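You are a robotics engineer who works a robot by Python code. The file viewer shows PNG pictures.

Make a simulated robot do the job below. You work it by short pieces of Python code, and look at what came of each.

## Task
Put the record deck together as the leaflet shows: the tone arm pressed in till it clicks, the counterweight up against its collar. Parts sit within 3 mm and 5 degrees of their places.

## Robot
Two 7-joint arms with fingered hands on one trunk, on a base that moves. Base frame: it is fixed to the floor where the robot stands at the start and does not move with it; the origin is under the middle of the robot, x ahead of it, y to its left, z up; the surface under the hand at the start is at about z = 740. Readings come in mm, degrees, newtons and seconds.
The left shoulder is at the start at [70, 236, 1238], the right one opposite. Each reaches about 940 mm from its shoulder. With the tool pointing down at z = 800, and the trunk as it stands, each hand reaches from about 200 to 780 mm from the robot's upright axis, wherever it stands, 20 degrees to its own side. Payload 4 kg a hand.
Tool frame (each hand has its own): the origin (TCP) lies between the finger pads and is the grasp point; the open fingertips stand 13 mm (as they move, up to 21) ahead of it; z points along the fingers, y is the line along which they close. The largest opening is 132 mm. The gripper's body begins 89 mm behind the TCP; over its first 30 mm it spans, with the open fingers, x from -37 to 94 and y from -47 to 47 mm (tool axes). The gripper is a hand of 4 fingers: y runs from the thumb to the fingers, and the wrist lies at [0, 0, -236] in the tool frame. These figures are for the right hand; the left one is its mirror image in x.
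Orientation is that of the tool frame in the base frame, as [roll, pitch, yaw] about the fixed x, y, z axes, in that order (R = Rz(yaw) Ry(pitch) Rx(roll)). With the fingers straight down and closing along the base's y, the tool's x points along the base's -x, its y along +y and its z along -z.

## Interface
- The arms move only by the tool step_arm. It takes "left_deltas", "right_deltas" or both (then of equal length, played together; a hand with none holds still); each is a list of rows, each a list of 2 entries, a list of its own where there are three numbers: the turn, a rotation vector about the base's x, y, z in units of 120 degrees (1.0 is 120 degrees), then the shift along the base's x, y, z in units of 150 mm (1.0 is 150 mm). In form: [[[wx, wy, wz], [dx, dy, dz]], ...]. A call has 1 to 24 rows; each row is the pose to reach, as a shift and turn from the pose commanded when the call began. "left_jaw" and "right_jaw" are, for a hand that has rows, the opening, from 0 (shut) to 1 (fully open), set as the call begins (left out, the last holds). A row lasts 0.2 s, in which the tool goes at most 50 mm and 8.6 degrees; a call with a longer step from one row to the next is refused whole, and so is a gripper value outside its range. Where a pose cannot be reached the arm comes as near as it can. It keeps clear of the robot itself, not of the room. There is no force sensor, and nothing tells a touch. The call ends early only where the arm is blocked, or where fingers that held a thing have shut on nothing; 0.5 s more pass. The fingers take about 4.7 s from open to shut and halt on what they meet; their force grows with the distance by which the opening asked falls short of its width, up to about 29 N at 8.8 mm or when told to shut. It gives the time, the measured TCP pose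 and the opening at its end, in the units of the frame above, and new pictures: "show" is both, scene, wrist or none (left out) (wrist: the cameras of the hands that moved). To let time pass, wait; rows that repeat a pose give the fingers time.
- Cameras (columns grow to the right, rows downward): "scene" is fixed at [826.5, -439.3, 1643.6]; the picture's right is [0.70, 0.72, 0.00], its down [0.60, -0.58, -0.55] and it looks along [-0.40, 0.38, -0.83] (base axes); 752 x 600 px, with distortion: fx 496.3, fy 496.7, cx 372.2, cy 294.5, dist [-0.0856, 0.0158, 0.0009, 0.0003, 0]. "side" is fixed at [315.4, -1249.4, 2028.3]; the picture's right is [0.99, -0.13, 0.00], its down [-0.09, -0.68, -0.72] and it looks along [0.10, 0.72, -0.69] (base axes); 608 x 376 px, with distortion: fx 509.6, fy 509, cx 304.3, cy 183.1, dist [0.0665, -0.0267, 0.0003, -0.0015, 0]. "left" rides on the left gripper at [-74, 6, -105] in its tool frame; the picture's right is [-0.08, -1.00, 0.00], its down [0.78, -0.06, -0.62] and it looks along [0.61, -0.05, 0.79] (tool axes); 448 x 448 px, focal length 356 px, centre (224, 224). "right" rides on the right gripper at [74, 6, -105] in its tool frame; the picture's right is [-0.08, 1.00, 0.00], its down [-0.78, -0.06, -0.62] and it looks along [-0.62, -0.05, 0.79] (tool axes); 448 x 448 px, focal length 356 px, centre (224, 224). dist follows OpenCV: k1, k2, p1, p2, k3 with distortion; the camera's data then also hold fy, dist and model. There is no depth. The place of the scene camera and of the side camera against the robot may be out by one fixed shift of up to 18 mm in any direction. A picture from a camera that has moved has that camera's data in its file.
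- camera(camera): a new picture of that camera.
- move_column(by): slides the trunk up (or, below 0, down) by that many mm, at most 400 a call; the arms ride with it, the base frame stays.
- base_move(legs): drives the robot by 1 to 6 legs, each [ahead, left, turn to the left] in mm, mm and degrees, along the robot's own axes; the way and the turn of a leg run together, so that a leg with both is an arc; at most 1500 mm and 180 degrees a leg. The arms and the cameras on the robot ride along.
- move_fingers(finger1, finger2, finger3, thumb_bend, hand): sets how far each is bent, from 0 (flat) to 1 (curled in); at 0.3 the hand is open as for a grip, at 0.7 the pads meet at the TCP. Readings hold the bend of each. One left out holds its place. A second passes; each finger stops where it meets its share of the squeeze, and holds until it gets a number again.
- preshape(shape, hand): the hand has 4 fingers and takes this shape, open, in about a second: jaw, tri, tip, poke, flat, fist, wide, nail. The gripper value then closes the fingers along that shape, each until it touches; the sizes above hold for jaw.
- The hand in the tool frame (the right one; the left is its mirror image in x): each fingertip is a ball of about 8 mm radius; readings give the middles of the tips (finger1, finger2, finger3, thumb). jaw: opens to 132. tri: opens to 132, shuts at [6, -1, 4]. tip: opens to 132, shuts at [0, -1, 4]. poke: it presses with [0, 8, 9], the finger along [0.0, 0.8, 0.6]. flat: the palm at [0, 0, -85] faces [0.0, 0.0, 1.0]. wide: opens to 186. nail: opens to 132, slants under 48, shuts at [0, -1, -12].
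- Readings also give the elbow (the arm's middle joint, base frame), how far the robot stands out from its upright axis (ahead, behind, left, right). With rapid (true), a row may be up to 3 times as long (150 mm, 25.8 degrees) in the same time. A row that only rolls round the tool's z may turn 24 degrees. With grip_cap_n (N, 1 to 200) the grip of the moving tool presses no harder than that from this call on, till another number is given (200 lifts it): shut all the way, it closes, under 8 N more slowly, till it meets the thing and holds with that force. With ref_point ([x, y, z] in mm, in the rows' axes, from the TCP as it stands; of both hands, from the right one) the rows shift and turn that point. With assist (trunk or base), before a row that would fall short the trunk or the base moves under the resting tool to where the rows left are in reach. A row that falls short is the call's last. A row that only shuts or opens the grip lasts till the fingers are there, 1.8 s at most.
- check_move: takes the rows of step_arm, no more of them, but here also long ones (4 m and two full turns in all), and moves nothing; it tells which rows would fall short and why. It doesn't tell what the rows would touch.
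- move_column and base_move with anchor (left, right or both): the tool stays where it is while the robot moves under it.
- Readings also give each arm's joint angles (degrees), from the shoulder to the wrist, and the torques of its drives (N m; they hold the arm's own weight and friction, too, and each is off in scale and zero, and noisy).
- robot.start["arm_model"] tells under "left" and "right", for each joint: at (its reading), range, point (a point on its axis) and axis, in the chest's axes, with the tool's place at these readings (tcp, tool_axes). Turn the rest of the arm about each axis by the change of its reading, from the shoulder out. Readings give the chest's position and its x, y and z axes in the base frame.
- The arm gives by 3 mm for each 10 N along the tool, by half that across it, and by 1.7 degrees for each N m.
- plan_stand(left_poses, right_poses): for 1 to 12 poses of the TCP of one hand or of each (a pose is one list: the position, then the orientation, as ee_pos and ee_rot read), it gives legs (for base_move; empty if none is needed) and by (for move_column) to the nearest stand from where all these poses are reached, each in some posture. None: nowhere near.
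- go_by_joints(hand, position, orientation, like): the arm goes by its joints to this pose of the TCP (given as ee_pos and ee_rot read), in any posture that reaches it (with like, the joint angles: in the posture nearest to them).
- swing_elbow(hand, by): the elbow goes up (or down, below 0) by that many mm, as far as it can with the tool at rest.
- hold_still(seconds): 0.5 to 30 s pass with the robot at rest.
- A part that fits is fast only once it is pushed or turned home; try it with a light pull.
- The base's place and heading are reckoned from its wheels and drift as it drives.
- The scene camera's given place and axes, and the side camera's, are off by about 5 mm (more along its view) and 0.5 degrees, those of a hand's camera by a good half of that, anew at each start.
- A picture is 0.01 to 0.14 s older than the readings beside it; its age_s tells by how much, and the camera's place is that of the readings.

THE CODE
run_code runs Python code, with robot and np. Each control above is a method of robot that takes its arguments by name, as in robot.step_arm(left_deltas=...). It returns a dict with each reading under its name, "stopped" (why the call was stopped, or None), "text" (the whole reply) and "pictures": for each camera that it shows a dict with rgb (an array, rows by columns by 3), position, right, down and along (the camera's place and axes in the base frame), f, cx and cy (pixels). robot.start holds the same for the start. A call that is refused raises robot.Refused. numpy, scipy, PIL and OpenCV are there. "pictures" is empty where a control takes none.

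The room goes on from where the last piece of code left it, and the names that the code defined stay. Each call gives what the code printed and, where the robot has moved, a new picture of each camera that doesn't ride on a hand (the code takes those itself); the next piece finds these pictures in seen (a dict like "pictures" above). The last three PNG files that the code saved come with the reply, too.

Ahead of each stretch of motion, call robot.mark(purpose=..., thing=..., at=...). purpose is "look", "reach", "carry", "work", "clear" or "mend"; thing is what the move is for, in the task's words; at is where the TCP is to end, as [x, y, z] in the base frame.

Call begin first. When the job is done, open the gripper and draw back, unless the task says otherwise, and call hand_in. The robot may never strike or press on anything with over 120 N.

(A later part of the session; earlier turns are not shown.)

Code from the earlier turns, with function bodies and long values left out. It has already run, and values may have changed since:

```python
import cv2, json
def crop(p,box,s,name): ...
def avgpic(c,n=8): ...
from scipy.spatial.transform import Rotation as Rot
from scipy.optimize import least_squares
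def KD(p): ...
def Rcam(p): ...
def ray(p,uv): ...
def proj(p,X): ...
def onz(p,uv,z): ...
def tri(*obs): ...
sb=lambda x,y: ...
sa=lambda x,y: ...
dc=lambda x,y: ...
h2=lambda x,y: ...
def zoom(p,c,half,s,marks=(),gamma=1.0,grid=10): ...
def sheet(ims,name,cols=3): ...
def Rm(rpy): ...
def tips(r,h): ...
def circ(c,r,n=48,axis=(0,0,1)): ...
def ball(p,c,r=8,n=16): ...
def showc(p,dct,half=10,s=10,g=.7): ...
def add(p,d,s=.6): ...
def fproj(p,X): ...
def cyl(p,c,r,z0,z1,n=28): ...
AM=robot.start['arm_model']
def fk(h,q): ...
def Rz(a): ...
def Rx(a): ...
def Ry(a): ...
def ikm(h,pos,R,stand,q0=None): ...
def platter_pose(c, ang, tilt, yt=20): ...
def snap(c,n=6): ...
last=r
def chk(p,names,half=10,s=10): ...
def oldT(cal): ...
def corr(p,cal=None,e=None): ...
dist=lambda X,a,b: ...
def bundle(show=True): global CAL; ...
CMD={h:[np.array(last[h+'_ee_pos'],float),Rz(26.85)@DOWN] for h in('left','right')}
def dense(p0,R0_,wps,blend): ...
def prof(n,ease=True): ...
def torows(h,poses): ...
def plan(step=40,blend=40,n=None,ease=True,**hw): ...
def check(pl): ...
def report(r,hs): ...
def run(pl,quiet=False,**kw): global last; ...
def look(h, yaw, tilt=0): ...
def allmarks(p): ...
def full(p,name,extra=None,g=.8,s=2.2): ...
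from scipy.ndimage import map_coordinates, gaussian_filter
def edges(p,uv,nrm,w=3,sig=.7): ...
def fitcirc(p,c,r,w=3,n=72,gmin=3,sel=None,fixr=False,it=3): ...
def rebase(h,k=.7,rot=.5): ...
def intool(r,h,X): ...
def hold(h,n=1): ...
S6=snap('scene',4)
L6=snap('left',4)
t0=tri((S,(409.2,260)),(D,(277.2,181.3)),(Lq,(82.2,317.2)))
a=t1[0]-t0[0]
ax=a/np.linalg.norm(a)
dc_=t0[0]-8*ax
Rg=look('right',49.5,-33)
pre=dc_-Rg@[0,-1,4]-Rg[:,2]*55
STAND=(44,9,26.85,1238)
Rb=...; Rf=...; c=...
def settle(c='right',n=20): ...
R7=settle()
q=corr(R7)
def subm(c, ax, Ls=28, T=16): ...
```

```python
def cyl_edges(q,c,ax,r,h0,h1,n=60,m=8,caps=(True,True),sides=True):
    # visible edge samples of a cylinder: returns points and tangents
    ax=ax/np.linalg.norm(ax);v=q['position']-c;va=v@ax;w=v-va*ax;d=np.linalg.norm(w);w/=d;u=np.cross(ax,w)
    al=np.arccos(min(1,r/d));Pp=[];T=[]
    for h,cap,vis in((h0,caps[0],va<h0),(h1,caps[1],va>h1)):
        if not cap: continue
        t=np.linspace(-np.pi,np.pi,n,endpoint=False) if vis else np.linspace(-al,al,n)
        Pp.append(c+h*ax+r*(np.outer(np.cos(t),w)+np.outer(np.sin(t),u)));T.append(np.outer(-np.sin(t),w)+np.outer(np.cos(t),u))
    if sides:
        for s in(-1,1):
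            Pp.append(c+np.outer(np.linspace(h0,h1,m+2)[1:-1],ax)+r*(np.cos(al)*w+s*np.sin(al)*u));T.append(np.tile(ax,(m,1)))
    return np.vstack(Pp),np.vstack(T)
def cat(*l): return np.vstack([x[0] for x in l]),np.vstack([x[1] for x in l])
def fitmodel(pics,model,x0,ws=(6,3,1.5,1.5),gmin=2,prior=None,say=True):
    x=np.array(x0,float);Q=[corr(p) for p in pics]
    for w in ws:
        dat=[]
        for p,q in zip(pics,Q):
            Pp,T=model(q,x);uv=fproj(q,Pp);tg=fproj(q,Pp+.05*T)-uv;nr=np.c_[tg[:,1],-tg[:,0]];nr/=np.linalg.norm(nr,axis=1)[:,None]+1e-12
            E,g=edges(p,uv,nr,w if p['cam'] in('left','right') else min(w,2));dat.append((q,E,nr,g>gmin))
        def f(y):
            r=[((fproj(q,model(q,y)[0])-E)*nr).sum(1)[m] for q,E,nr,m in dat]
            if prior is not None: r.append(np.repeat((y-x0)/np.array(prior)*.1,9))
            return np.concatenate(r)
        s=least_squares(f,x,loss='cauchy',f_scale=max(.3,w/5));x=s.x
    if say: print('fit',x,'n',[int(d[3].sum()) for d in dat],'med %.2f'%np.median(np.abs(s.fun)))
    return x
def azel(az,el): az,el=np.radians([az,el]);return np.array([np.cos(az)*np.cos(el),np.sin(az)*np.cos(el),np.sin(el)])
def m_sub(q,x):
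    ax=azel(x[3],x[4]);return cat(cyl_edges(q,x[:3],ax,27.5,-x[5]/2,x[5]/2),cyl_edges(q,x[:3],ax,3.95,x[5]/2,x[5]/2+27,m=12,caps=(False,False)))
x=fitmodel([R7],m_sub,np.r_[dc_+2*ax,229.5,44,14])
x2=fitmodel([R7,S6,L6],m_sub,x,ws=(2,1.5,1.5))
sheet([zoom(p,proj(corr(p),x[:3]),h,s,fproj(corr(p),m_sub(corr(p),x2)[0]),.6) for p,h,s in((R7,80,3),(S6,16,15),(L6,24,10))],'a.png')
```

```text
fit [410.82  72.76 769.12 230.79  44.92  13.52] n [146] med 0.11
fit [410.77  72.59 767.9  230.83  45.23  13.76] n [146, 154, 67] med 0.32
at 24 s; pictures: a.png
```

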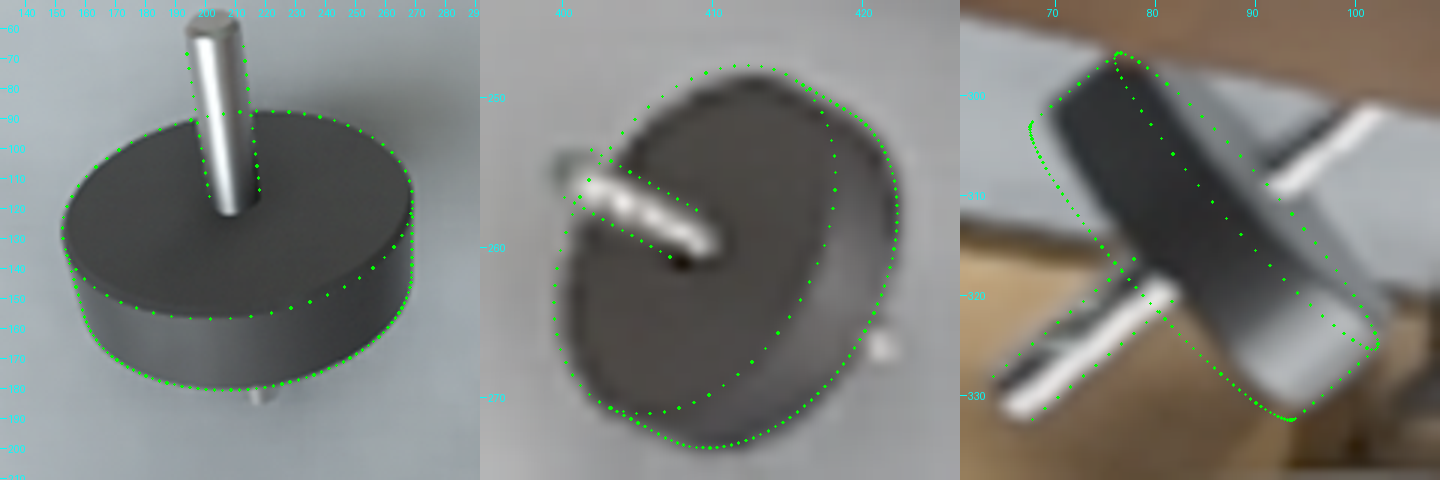

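```python
rebase('right',.6)
dc_=np.array([411.1,72.9,768.0]);Rg=look('right',50.8,-33)
r=run(plan(step=18,right=[(dc_-Rg@[0,-1,4],Rg)]),grip_cap_n=8)
R8=snap('right',3)
x8=fitmodel([R8],m_sub,x2)
def camtool(p,h=None):
    # tool pose implied by the picture's own camera data (nominal mount)
    h=p['cam'];sg=1 if h=='right' else -1
    M=MOUNT[h];Rt=Rcam(p).T@M[1];return np.array(p['position'])-Rt@M[0],Rt
def orth(M): u,s,vt=np.linalg.svd(M);return u@vt
MOUNT={'right':(np.array([74,6,-105.]),orth(np.array([[-.0785,.9969,0],[-.784,-.062,-.6176],[-.6157,-.0485,.7865]]))),'left':(np.array([-74,6,-105.]),orth(np.array([[-.0785,-.9969,0],[.784,-.062,-.6176],[.6157,-.0485,.7865]])))}
def inhand(p,X,vec=False):
    t,Rt=camtool(p);return (np.array(X)-(0 if vec else t))@Rt
print(inhand(R8,x8[:3]),inhand(R8,azel(*x8[3:5]),True))
full(R8,'a.png',m_sub(corr(R8),x8)[0])
e=inhand(R8,x8[:3])
if abs(e[0])<2 and abs(e[2]-4)<3:
    r=robot.move_fingers(hand='right',finger2=.7,thumb_bend=.7);last=r;report(r,['right']);print(r['stopped'],r['clock'])
    R9=settle();x9=fitmodel([R9],m_sub,x8);print(inhand(R9,x9[:3]),inhand(R9,azel(*x9[3:5]),True));full(R9,'b.png',m_sub(corr(R9),x9)[0])
```

```text
t 26.0 chest [50.6, 14.3, 1238.1]
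right pos [410.4  74.9 772.2] err [-1.3  -0.32  0.85] rerr [ 0.11  0.13 -0.31] w 78.7 bend [0.46, 0.46, 0.46, 0.46]
   tips [[23.6, 47.4, 5.2], [-0.2, 47.8, 5.2], [-22.9, 48.1, 5.0], [0.1, -50.1, 2.9]] 
   q [91.0, 5.9, -129.4, 90.9, -68.1, 28.9, 56.4] tq [18.59, -1.51, 4.58, -0.01, -0.41, 0.59, -0.07]
fit [410.89  71.28 768.51 230.65  44.82  13.38] n [148] med 0.14
[-1.21 -1.24  5.16] [ 0.98  0.   -0.2 ]
right pos [410.3  75.  772.1] err [-1.4  -0.22  0.75] rerr [ 0.11  0.13 -0.31] w 68.8 bend [0.46, 0.51, 0.46, 0.59]
   tips [[23.6, 47.4, 5.2], [-0.2, 39.2, 6.5], [-22.9, 48.1, 5.0], [0.7, -33.3, 6.5]] 
   q [91.0, 5.9, -129.4, 90.8, -68.1, 28.9, 56.3] tq [18.71, -0.92, 5.04, -0.26, -0.51, 0.47, -0.03]
None 27.3
fit [409.09  71.74 774.53 231.18  43.45  10.23] n [50] med 0.34
[2.73 0.34 0.44] [ 0.98 -0.   -0.18]
at 27 s; pictures: scene, side, a.png, b.png
```

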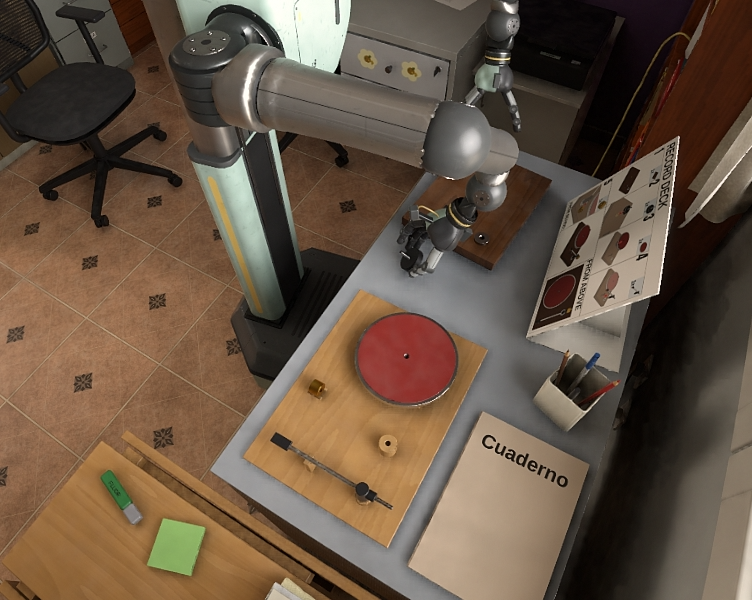

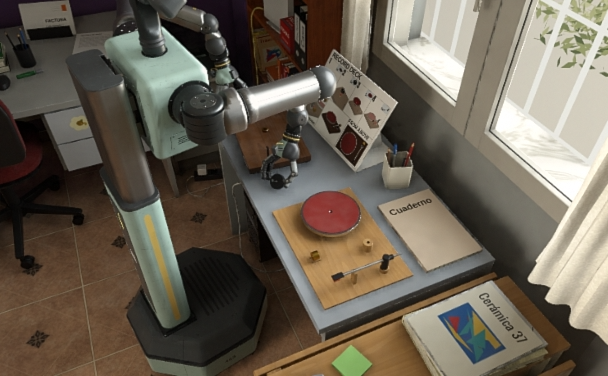

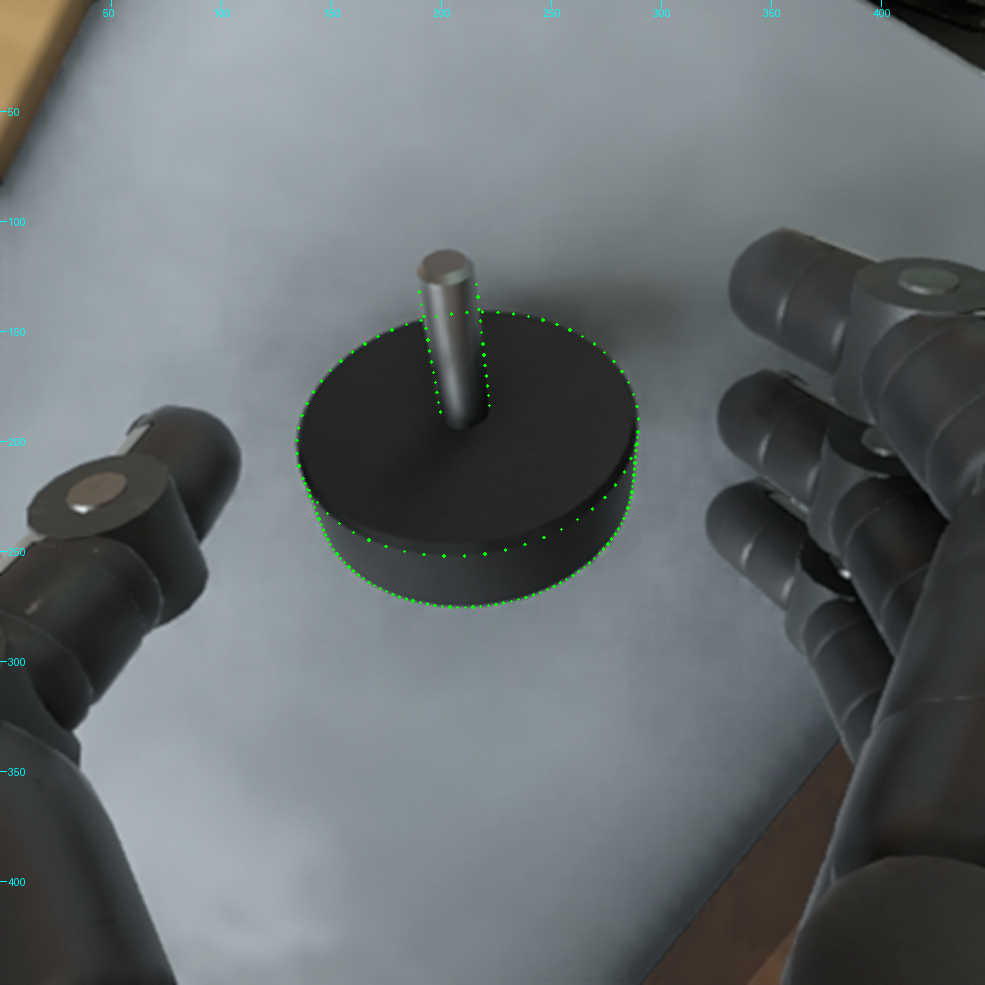

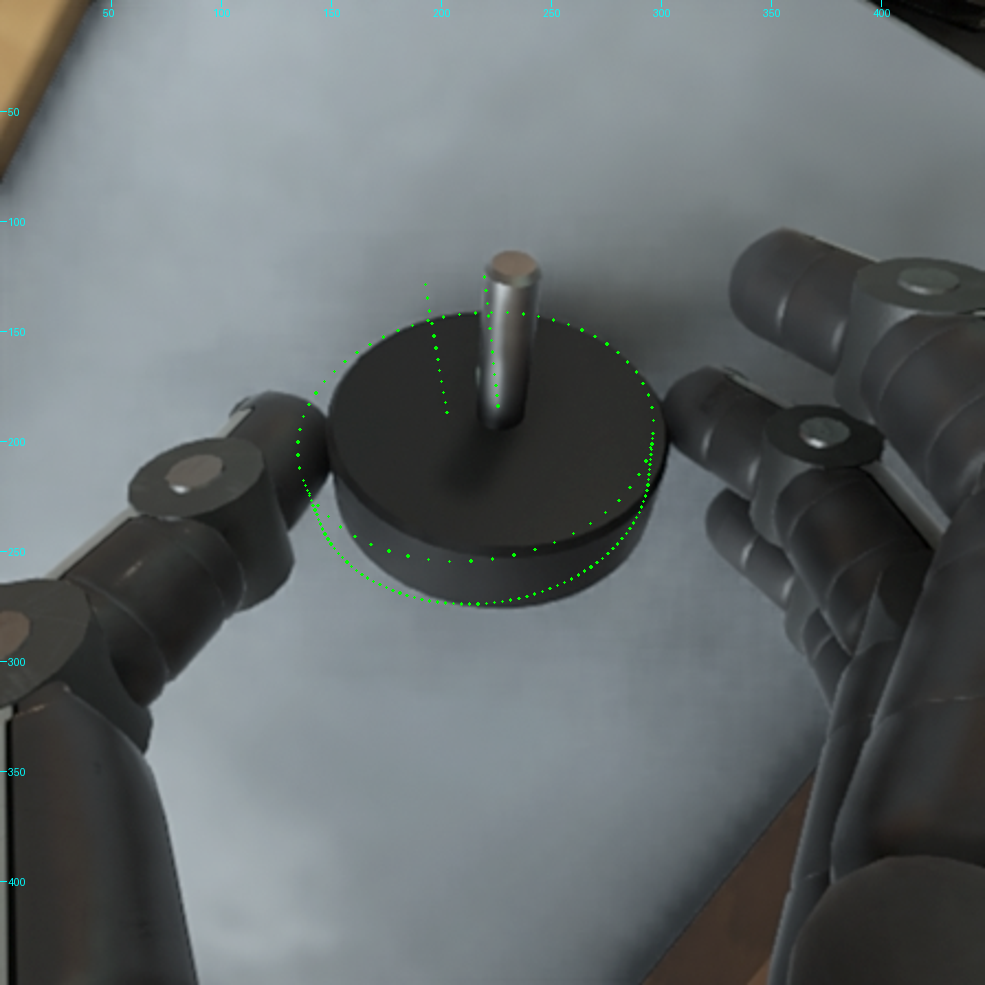

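```python
def enh(p): p['_f']=gaussian_filter(255*(p['rgb']/255.)**.5,(.8,.8,0));return p
for p in (R7,R8,R9): enh(p)
def m_sub(q,x):
    ax=azel(x[3],x[4]);return cat(cyl_edges(q,x[:3],ax,27.5,-x[5]/2,x[5]/2),cyl_edges(q,x[:3],ax,3.9,x[5]/2,x[5]/2+27,m=12,caps=(False,False)),cyl_edges(q,x[:3],ax,3.1,x[5]/2,x[5]/2+x[6],n=16,caps=(False,True),sides=False))
x7=fitmodel([R7],m_sub,[410.8,72.8,769,230.8,45,14,28],gmin=.8)
x8=fitmodel([R8],m_sub,[410.9,71.3,768.5,230.7,43,14,28],gmin=.8)
x9=fitmodel([R9],m_sub,np.r_[x8[:3]+Rg[:,1]*5,220,x8[4:]],gmin=.8)
for p,x_ in((R8,x8),(R9,x9)): print(inhand(p,x_[:3]),inhand(p,azel(*x_[3:5]),True))
sheet([zoom(p,proj(corr(p),x_[:3])-[0,15],100,2.4,fproj(corr(p),m_sub(corr(p),x_)[0]),.5,20) for p,x_ in((R7,x7),(R8,x8),(R9,x9))],'a.png')
```

```text
fit [410.8   72.69 768.72 230.9   44.91  13.56  28.8 ] n [162] med 0.12
fit [410.91  71.28 768.33 230.54  44.79  13.34  28.86] n [167] med 0.16
fit [407.48  74.58 768.55 220.1   44.75  13.38  28.81] n [163] med 0.12
[-1.31 -1.25  5.31] [ 0.98  0.   -0.2 ]
[-1.53  3.36  4.8 ] [ 0.97  0.13 -0.21]
at 27 s; pictures: a.png
```

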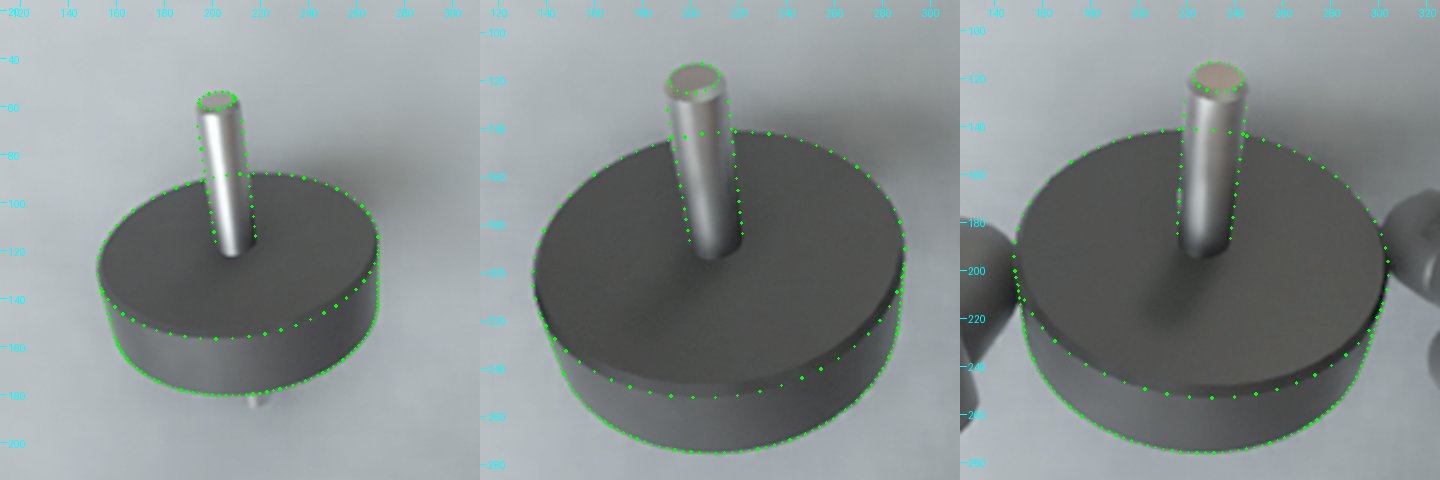

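```python
r=robot.move_fingers(hand='right',finger2=.495,thumb_bend=.535);last=r;report(r,['right'])
R10=enh(settle());x10=fitmodel([R10],m_sub,x9,gmin=.8,ws=(8,4,2,1.5));print(inhand(R10,x10[:3]),inhand(R10,azel(*x10[3:5]),True))
full(R10,'a.png',m_sub(corr(R10),x10)[0])
```

```text
right pos [410.3  75.  772.1] err [-1.4  -0.22  0.75] rerr [ 0.11  0.13 -0.31] w 74.0 bend [0.46, 0.49, 0.46, 0.53]
   tips [[23.6, 47.4, 5.2], [-0.5, 42.6, 5.4], [-22.9, 48.1, 5.0], [0.3, -37.5, 4.0]] 
   q [91.0, 5.9, -129.4, 90.8, -68.1, 28.9, 56.3] tq [18.7, -1.01, 5.06, 0.02, -0.47, 0.52, 0.02]
fit [408.84  72.56 768.19 227.43  44.2   13.39  25.01] n [160] med 0.14
[-1.14  1.03  5.49] [ 0.98  0.04 -0.19]
at 28 s; pictures: scene, side, a.png
```

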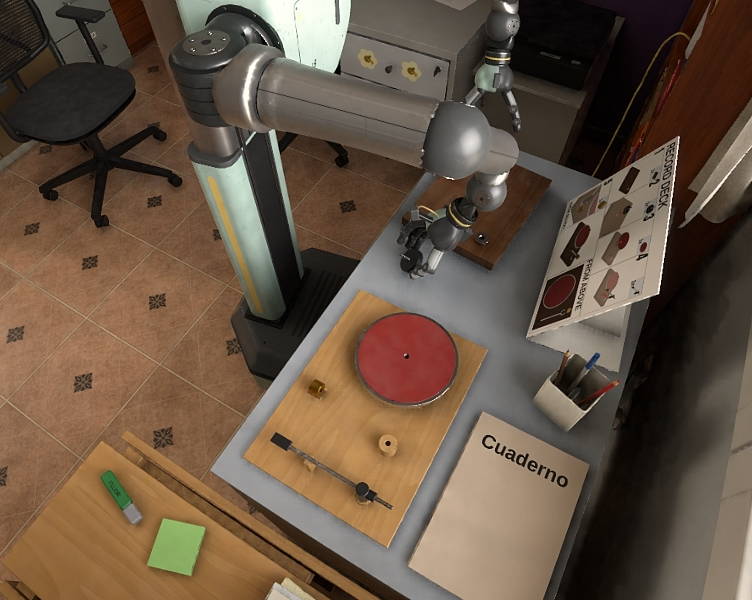

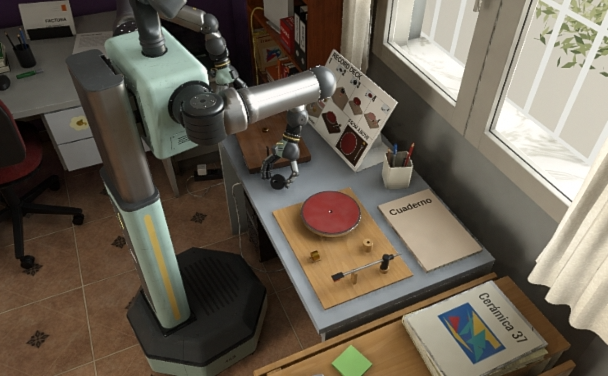

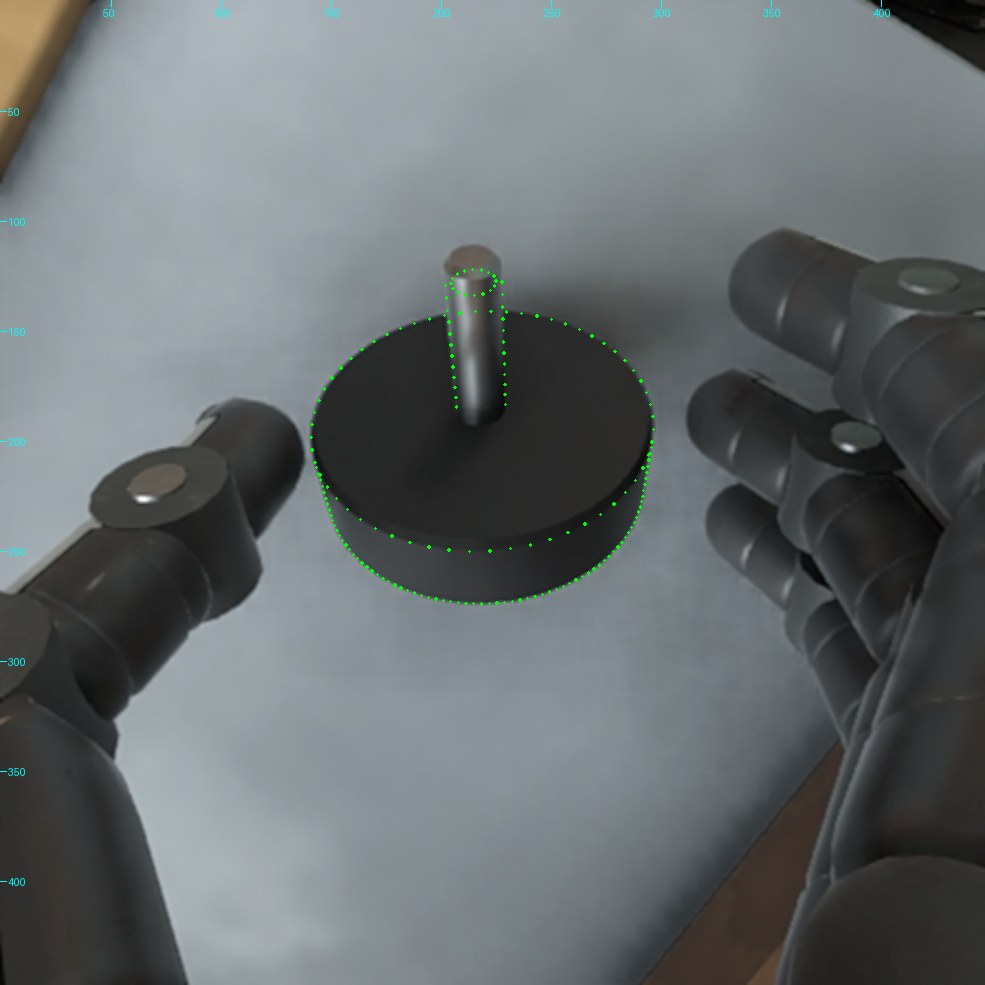

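```python
p0,R0c=CMD['right'];cw=p0+R0c@inhand(R10,x10[:3])
Rg=look('right',47.5,-33)
r=run(plan(n=2,right=[(cw-Rg@[0,3.7,5.8],Rg)]),quiet=True)
r=robot.move_fingers(hand='right',finger2=.7,thumb_bend=.7);last=r;report(r,['right'])
R11=enh(settle());x10[6]=28.8;x11=fitmodel([R11],m_sub,x10,gmin=.8,ws=(8,4,2,1.5),prior=[99]*5+[.01,.01]);print(inhand(R11,x11[:3]),inhand(R11,azel(*x11[3:5]),True))
full(R11,'a.png',m_sub(corr(R11),x11)[0])
```

```text
right pos [414.3  73.4 771.2] err [-0.19 -0.73  0.2 ] rerr [ 0.13 -0.01 -0.15] w 64.0 bend [0.46, 0.49, 0.46, 0.62]
   tips [[23.6, 47.4, 5.2], [0.0, 41.1, 7.5], [-22.9, 48.1, 5.0], [-0.1, -28.7, 6.2]] 
   q [90.6, 7.7, -128.8, 91.0, -67.7, 28.5, 58.2] tq [18.2, -0.43, 5.03, 0.12, -0.15, 0.49, -0.06]
fit [406.89  75.34 765.33 232.18  45.6   13.39  28.8 ] n [92] med 0.08
[-0.56  6.17  7.52] [ 0.97 -0.06 -0.22]
at 30 s; pictures: scene, side, a.png
```

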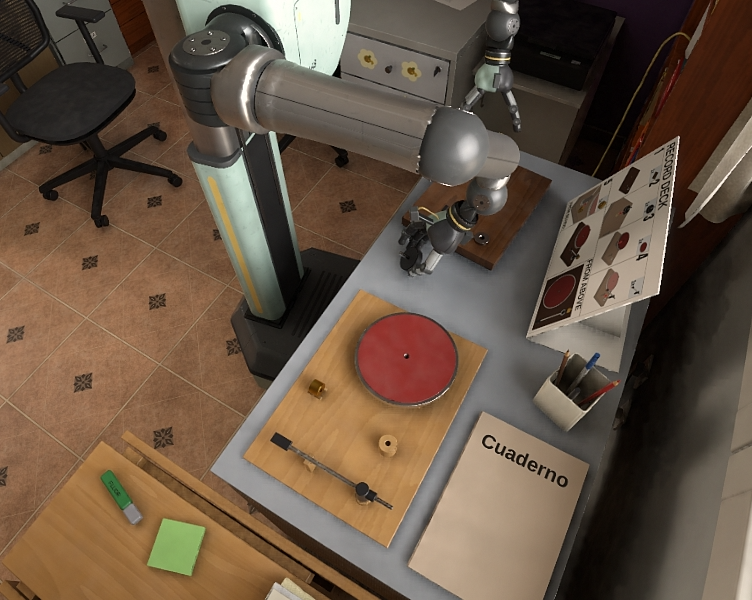

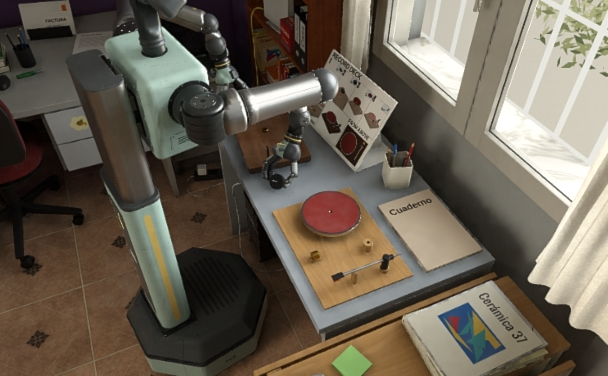

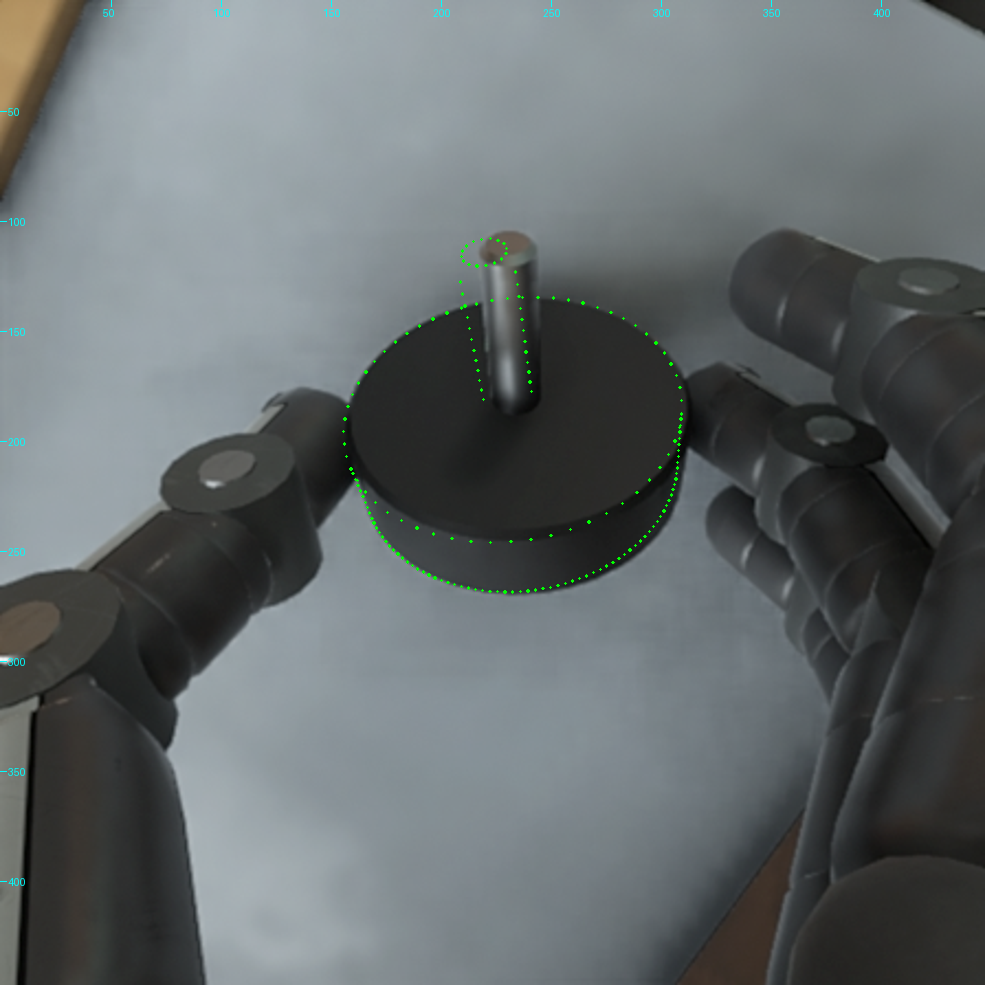

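```python
x11[3]=222;x11[:3]+=[0,1,2]
x11=fitmodel([R11],m_sub,x11,gmin=.8,ws=(8,4,2,1.5),prior=[99]*5+[.01,.01]);ci=inhand(R11,x11[:3]);ai=inhand(R11,azel(*x11[3:5]),True)
T=np.array(last['right_fingertips']);axial=(T[[1,3]]-ci)@ai;print(ci,ai,axial)
p0,R0c=CMD['right'];cw=p0+R0c@ci
n=13;us=prof(n);ps=[(p0+[0,0,4],R0c)]
for u in us:
    R_=look('right',47.5-2.5*u,-33+79*u);c_=cw+u*(np.array([420,60,cw[2]])-cw)+[0,0,np.interp(u,[0,.1,.7,1],[6,9,9,3.0])]
    ps.append((c_-R_@ci,R_))
pl={'right':ps};c=check(pl)
if np.abs(axial).max()<4.5 and 'every row is in reach' in c['text']:
    robot.mark(purpose='mend',thing='sub-platter',at=[float(v) for v in ps[-1][0]])
    r=run(pl)
    R12=enh(snap('right',3));t,Rt=camtool(R12);aw=Rt@ai
    x12=fitmodel([R12],m_sub,np.r_[t+Rt@ci,np.degrees(np.arctan2(aw[1],aw[0])),np.degrees(np.arcsin(aw[2])),x11[5:]],gmin=.8,ws=(8,4,2,1.5),prior=[99]*5+[.01,.01])
    print(inhand(R12,x12[:3]),inhand(R12,azel(*x12[3:5]),True));full(R12,'a.png',m_sub(corr(R12),x12)[0])
```

```text
fit [406.32  76.12 767.64 226.62  44.41  13.39  28.8 ] n [161] med 0.08
[0.53 7.12 5.48] [ 0.98  0.01 -0.2 ] [-0.55 -1.16]
14 rows; every row is in reach
right fingertips at the last pose, as now bent (base frame): [[380.0, 76.0, 754.0], [397.0, 84.0, 768.0], [402.0, 99.0, 787.0], [445.0, 34.0, 770.0]]
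t 37.2 chest [49.2, 13.1, 1238.3]
right pos [421.5  51.  775.2] err [-1.01 -1.44  1.32] rerr [-0.02  0.12 -0.13] w 64.0 bend [0.46, 0.5, 0.46, 0.62]
   tips [[23.6, 47.4, 5.2], [0.0, 41.1, 7.5], [-22.9, 48.1, 5.0], [-0.1, -28.7, 6.2]] 
   q [-22.0, 46.1, -51.0, 135.0, 36.9, -45.5, -77.7] tq [0.05, 4.66, 0.93, 8.84, 0.3, 0.91, 0.05]
fit [ 420.29   58.08  770.62 -136.33  -34.94   13.39   28.8 ] n [157] med 0.21
[0.76 7.01 5.26] [ 0.98  0.02 -0.19]
at 37 s; pictures: scene, side, a.png
```

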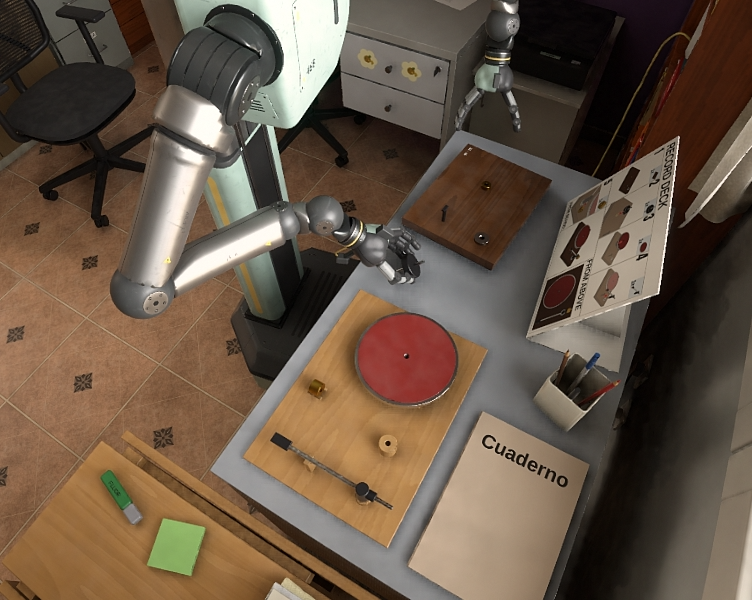

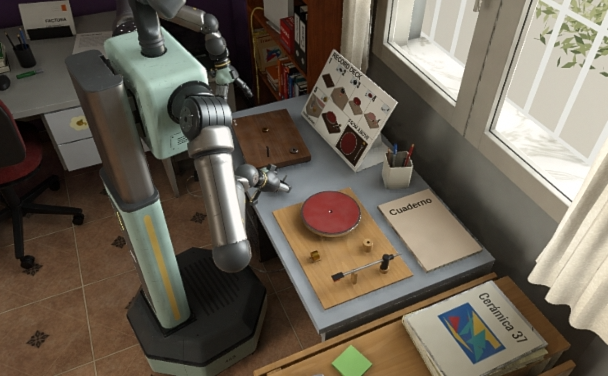

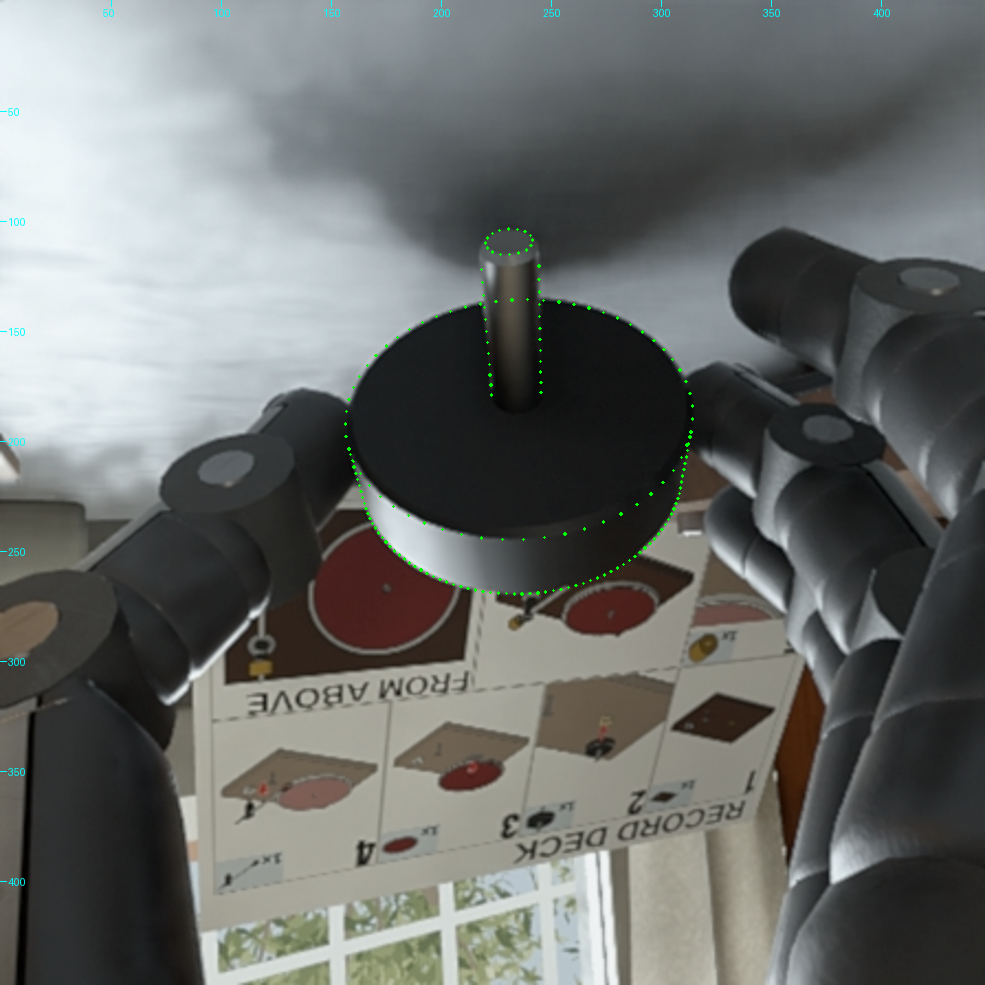

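```python
print(last['right_elbow'])
r=robot.move_fingers(hand='right',finger1=.2,finger2=.46,thumb_bend=.54);last=r;report(r,['right'])
R13=enh(settle());xx=x12.copy();xx[4]=-40.3;xx[:3]+=[-1.8,-1.8,-1.1]
x13=fitmodel([R13],m_sub,xx,gmin=.8,ws=(10,6,3,2,1.5),prior=[99]*5+[.01,.01]);print(inhand(R13,x13[:3]),inhand(R13,azel(*x13[3:5]),True))
full(R13,'a.png',m_sub(corr(R13),x13)[0])
```

```text
[249.5, -411.4, 991.1]
right pos [421.4  51.3 774.9] err [-1.11 -1.14  1.02] rerr [0.15 0.15 0.02] w 85.0 bend [0.38, 0.44, 0.46, 0.54]
   tips [[22.6, 61.0, 4.1], [-0.3, 49.2, 7.0], [-22.9, 48.1, 5.0], [0.2, -36.5, 4.3]] 
   q [-22.0, 46.0, -51.0, 134.9, 36.8, -45.4, -77.7] tq [-0.17, 4.88, 1.12, 7.91, 0.33, 0.71, 0.01]
fit [ 419.1    56.6   766.16 -136.3   -40.89   13.4    28.8 ] n [164] med 0.18
[5.31 6.4  6.73] [ 1.    0.01 -0.09]
at 38 s; pictures: scene, side, a.png
```

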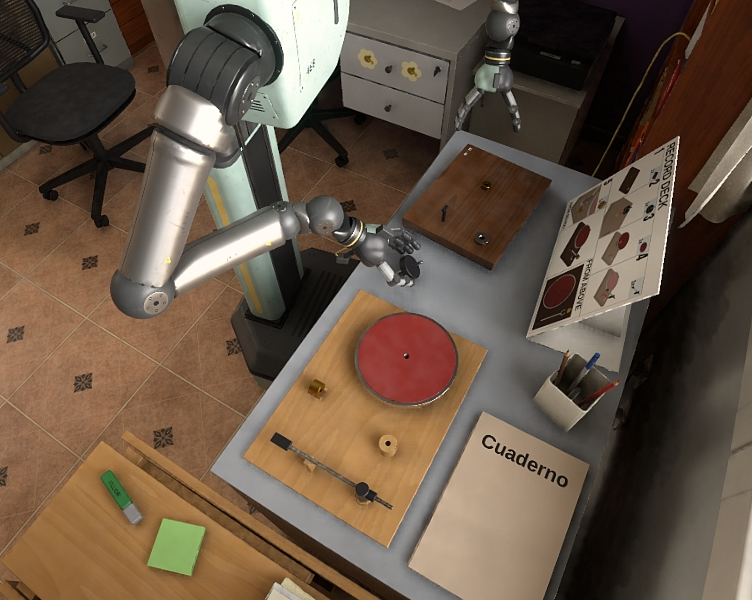

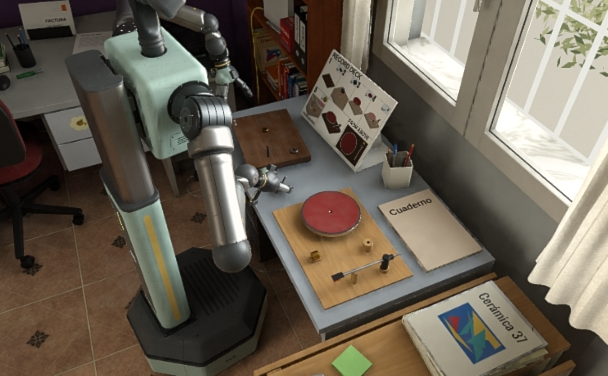

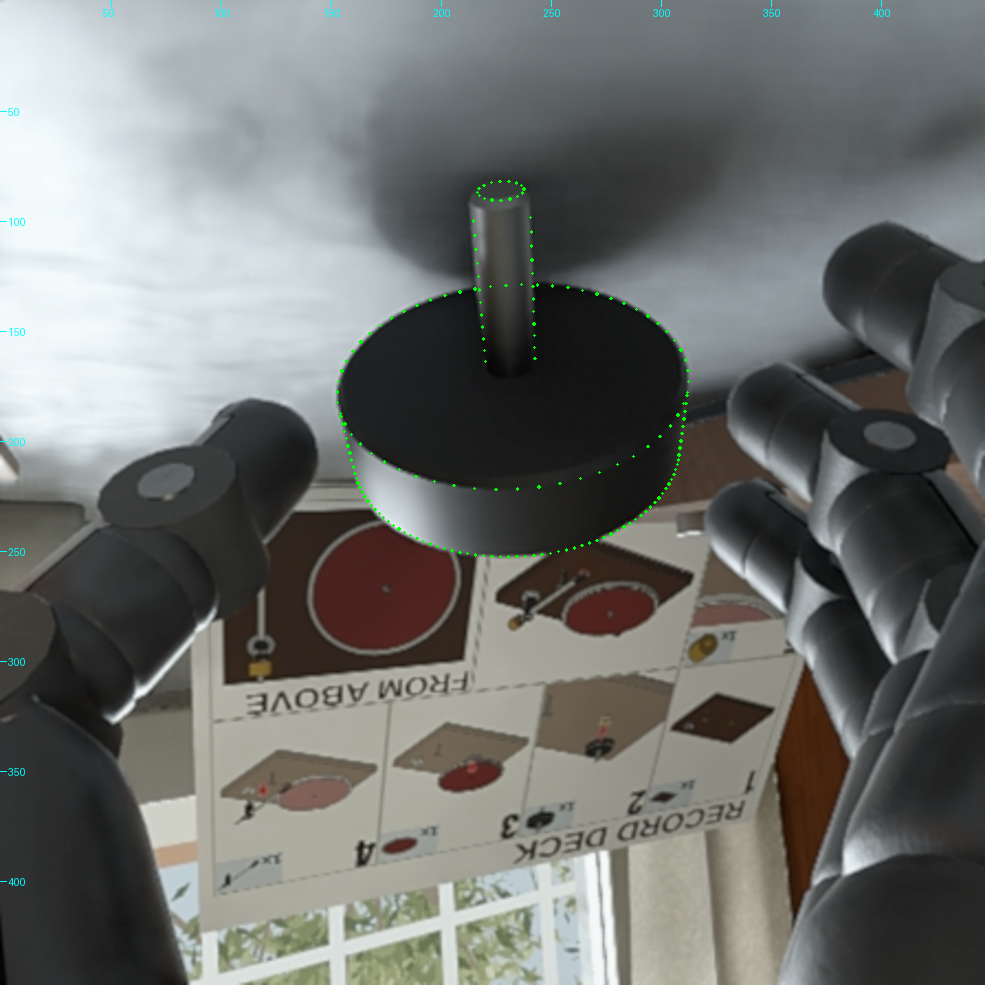

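```python
rebase('right',.5,0)
p0,R0c=CMD['right'];cw=np.array([419.3,57.0,767.3]);ci0=(cw-p0)@R0c;ci1=np.array([0,7.2,6.3]);print(ci0)
ps=[]
for u in prof(12):
    R_=look('right',45-1.3*u,46-66*u);ps.append((cw-R_@(ci0+(ci1-ci0)*u),R_))
pl={'right':ps};c=check(pl)
if 'every row is in reach' in c['text']:
    robot.mark(purpose='mend',thing='sub-platter',at=[float(v) for v in ps[-1][0]])
    r=run(pl);print(r['right_elbow'])
    def m_top(q,x): # axis toward the spindle, given as x/z, y/z slopes replaced by az, el
        ax=azel(x[3],x[4]);return cat(cyl_edges(q,x[:3],ax,27.5,-6.7,6.7,caps=(True,False)),cyl_edges(q,x[:3],ax,26.3,6.7,8,caps=(False,True),sides=False),cyl_edges(q,x[:3],ax,3.35,8,32,m=12,caps=(False,False)))
    R14=enh(snap('right',3));L14=enh(snap('left',3));S14=enh(snap('scene',3))
    x14=fitmodel([R14],m_top,np.r_[cw,43.7,40.6],gmin=.8,ws=(6,3,2,1.5));print(inhand(R14,x14[:3]),inhand(R14,azel(*x14[3:5]),True))
    full(R14,'a.png',m_top(corr(R14),x14)[0],g=.6)
```

```text
[3.88 5.5  6.18]
12 rows; right hand would fall short: row 9, 10, 11, 12 (row 9: joint 6 at its end (1 is at the shoulder); short by 1.0 mm and 9.0 degrees; another posture of the arm reaches the last pose; with assist the robot looks for a place from which the rows are in reach)
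right fingertips at the last pose, as now bent (base frame): [[367.0, 81.0, 777.0], [390.0, 87.0, 766.0], [408.0, 101.0, 760.0], [450.0, 25.0, 769.0]]
at 38 s; pictures: scene, side
```

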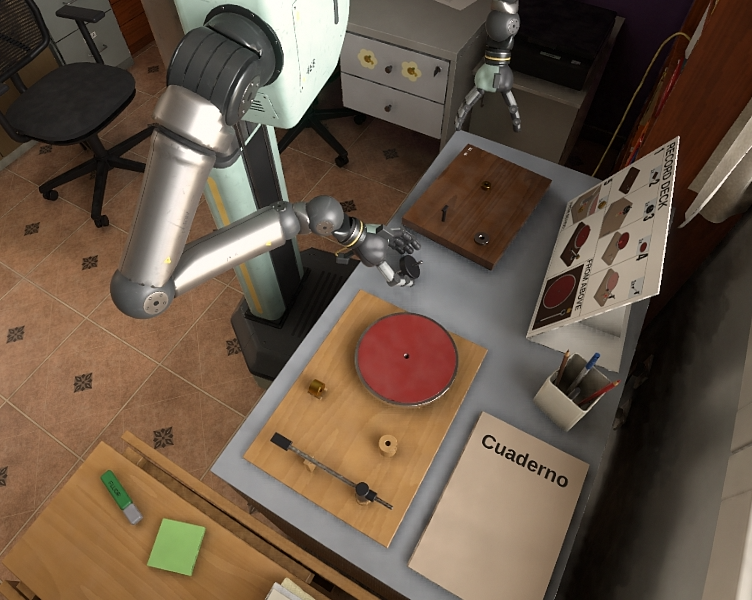

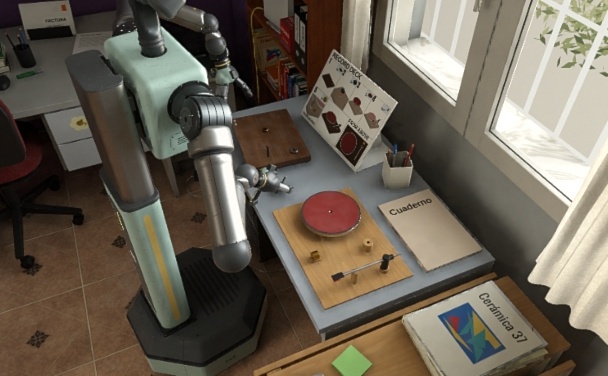

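```python
def chestT(r): return np.array(r['chest position']),orth(np.array(r['chest axes'])).T
def swivel(h,q):
    _,_,P_,_=fk(h,q);s,e,w=P_[1],P_[3],P_[5];n=(w-s)/np.linalg.norm(w-s)
    u=np.array([0,0,1.])-n[2]*n;u/=np.linalg.norm(u);v=np.cross(n,u)*(1 if h=='right' else -1)
    return np.degrees(np.arctan2((e-s)@v,(e-s)@u))
def iksw(h,pos,R,sw,q0):
    cp,cR=chestT(last);p=cR.T@(np.array(pos)-cp);Rt=cR.T@R
    def f(q):
        a,b,_,_=fk(h,q);return np.r_[(a-p)/5,np.degrees(Rot.from_matrix(b@Rt.T).as_rotvec()),(swivel(h,q)-sw+180)%360-180]
    s=least_squares(f,q0,method='lm');rg=np.array(AM[h]['range']);m=np.minimum(s.x-rg[:,0],rg[:,1]-s.x)
    return s.x,(m.min() if s.cost<1e-3 else -99),m.argmin()+1,cp+cR@fk(h,s.x)[2][3]
qn=np.array(last['right_joint angles']);print(swivel('right',qn),swivel('right',[90.6,7.7,-128.8,91,-67.7,28.5,58.2]))
qs=qn.copy()
for tl in (46,36,26,16,6,-6,-20):
    R_=look('right',45,tl);row=[];qq=qs
    for k,sw in enumerate(range(140,10,-10)):
        qq,m,j,el=iksw('right',cw-R_@ci1,R_,sw,qq)
        if k==0: qs=qq
        row.append('%d:%d(j%d,z%d)'%(sw,m,j,el[2]))
    print(tl,' '.join(row))
```

```text
142.436047969283 46.07080234428154
46 140:9(j4,z994) 130:9(j4,z1003) 120:10(j4,z1014) 110:10(j4,z1026) 100:11(j4,z1037) 90:4(j5,z1048) 80:-4(j5,z1057) 70:-13(j5,z1064) 60:-22(j5,z1069) 50:-33(j5,z1070) 40:-45(j5,z1067) 30:-58(j5,z1062) 20:-73(j5,z1056)
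36 140:7(j4,z986) 130:7(j4,z1004) 120:7(j4,z1025) 110:7(j4,z1049) 100:7(j4,z1074) 90:7(j4,z1099) 80:3(j3,z1126) 70:-6(j3,z1152) 60:-13(j3,z1177) 50:-18(j3,z1201) 40:-22(j3,z1224) 30:-24(j3,z1245) 20:-25(j3,z1261)
26 140:-3(j5,z940) 130:2(j5,z964) 120:7(j5,z993) 110:9(j4,z1025) 100:9(j4,z1059) 90:8(j4,z1095) 80:8(j4,z1132) 70:8(j4,z1168) 60:8(j4,z1203) 50:2(j3,z1234) 40:-4(j3,z1262) 30:-10(j3,z1284) 20:-16(j3,z1301)
16 140:-46(j5,z928) 130:-34(j5,z950) 120:-24(j5,z978) 110:-14(j5,z1011) 100:-5(j5,z1049) 90:3(j5,z1089) 80:12(j4,z1131) 70:11(j4,z1173) 60:11(j4,z1213) 50:8(j3,z1251) 40:0(j3,z1284) 30:-7(j3,z1311) 20:-13(j3,z1331)
6 140:-52(j5,z936) 130:-41(j5,z957) 120:-31(j5,z984) 110:-21(j5,z1016) 100:-12(j5,z1053) 90:-2(j5,z1094) 80:6(j5,z1136) 70:15(j5,z1180) 60:16(j4,z1222) 50:11(j3,z1262) 40:2(j3,z1297) 30:-4(j3,z1326) 20:-11(j3,z1347)
-6 140:-54(j5,z949) 130:-45(j5,z968) 120:-35(j5,z993) 110:-26(j5,z1023) 100:-17(j5,z1058) 90:-8(j5,z1096) 80:1(j5,z1138) 70:10(j5,z1180) 60:20(j5,z1222) 50:14(j3,z1262) 40:5(j3,z1297) 30:-2(j3,z1327) 20:-10(j3,z1350)
-20 140:-57(j5,z966) 130:-48(j5,z982) 120:-40(j5,z1002) 110:-31(j5,z1028) 100:-23(j5,z1058) 90:-14(j5,z1092) 80:-6(j5,z1128) 70:2(j5,z1167) 60:12(j5,z1206) 50:18(j3,z1243) 40:8(j3,z1278) 30:0(j3,z1308) 20:-8(j3,z1331)
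at 38 s; pictures: none, as the robot has not moved
```

```python
def swingposes(u0,u1,n):
    ps=[]
    for v in prof(n):
        u=u0+(u1-u0)*v;R_=look('right',45-1.3*u,46-66*u);ps.append((cw-R_@(ci0+(ci1-ci0)*u),R_))
    return {'right':ps}
robot.mark(purpose='mend',thing='sub-platter',at=[float(v) for v in swingposes(0,1,1)['right'][-1][0]])
r=run(swingposes(0,.25,3));print(r['right_elbow'])
r=robot.swing_elbow(hand='right',by=float(1165-r['right_elbow'][2]));last=r;print(r['stopped'],r['right_elbow'],r['clock']);report(r,['right'])
pl=swingposes(.25,1,9);c=check(pl)
Rq=snap('right',2);full(Rq,'a.png')
```

```text
t 40.4 chest [49.5, 13.2, 1237.9]
right pos [423.   50.4 773. ] err [-0.1  -2.02 -1.14] rerr [ 0.4  -0.03 -0.03] w 95.7 bend [0.31, 0.46, 0.46, 0.54]
   tips [[23.3, 71.5, 4.5], [0.4, 48.4, 5.5], [-22.9, 48.1, 5.0], [0.2, -36.5, 4.3]] 
   q [-23.5, 32.8, -25.9, 137.1, -13.3, -71.9, -51.9] tq [0.9, 3.53, 1.03, 8.36, 0.48, 0.46, 0.05]
[213.6, -365.3, 955.1]
None [530.5, -282.9, 1136.6] 43.7
right pos [421.5  51.5 773.8] err [-1.6  -0.92 -0.34] rerr [ 0.4  -0.03 -0.03] w 105.7 bend [0.2, 0.46, 0.46, 0.54]
   tips [[23.0, 84.5, 0.6], [0.4, 48.4, 5.5], [-22.9, 48.1, 5.0], [0.3, -33.8, 2.6]] 
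   q [69.1, 48.4, -119.4, 137.0, -34.9, -66.3, 39.2] tq [11.91, 1.57, 3.58, 5.14, 0.64, -0.27, -0.01]
9 rows; every row is in reach
right fingertips at the last pose, as now bent (base frame): [[352.0, 98.0, 780.0], [392.0, 86.0, 768.0], [407.0, 101.0, 760.0], [449.0, 27.0, 770.0]]
at 44 s; pictures: scene, side, a.png
```

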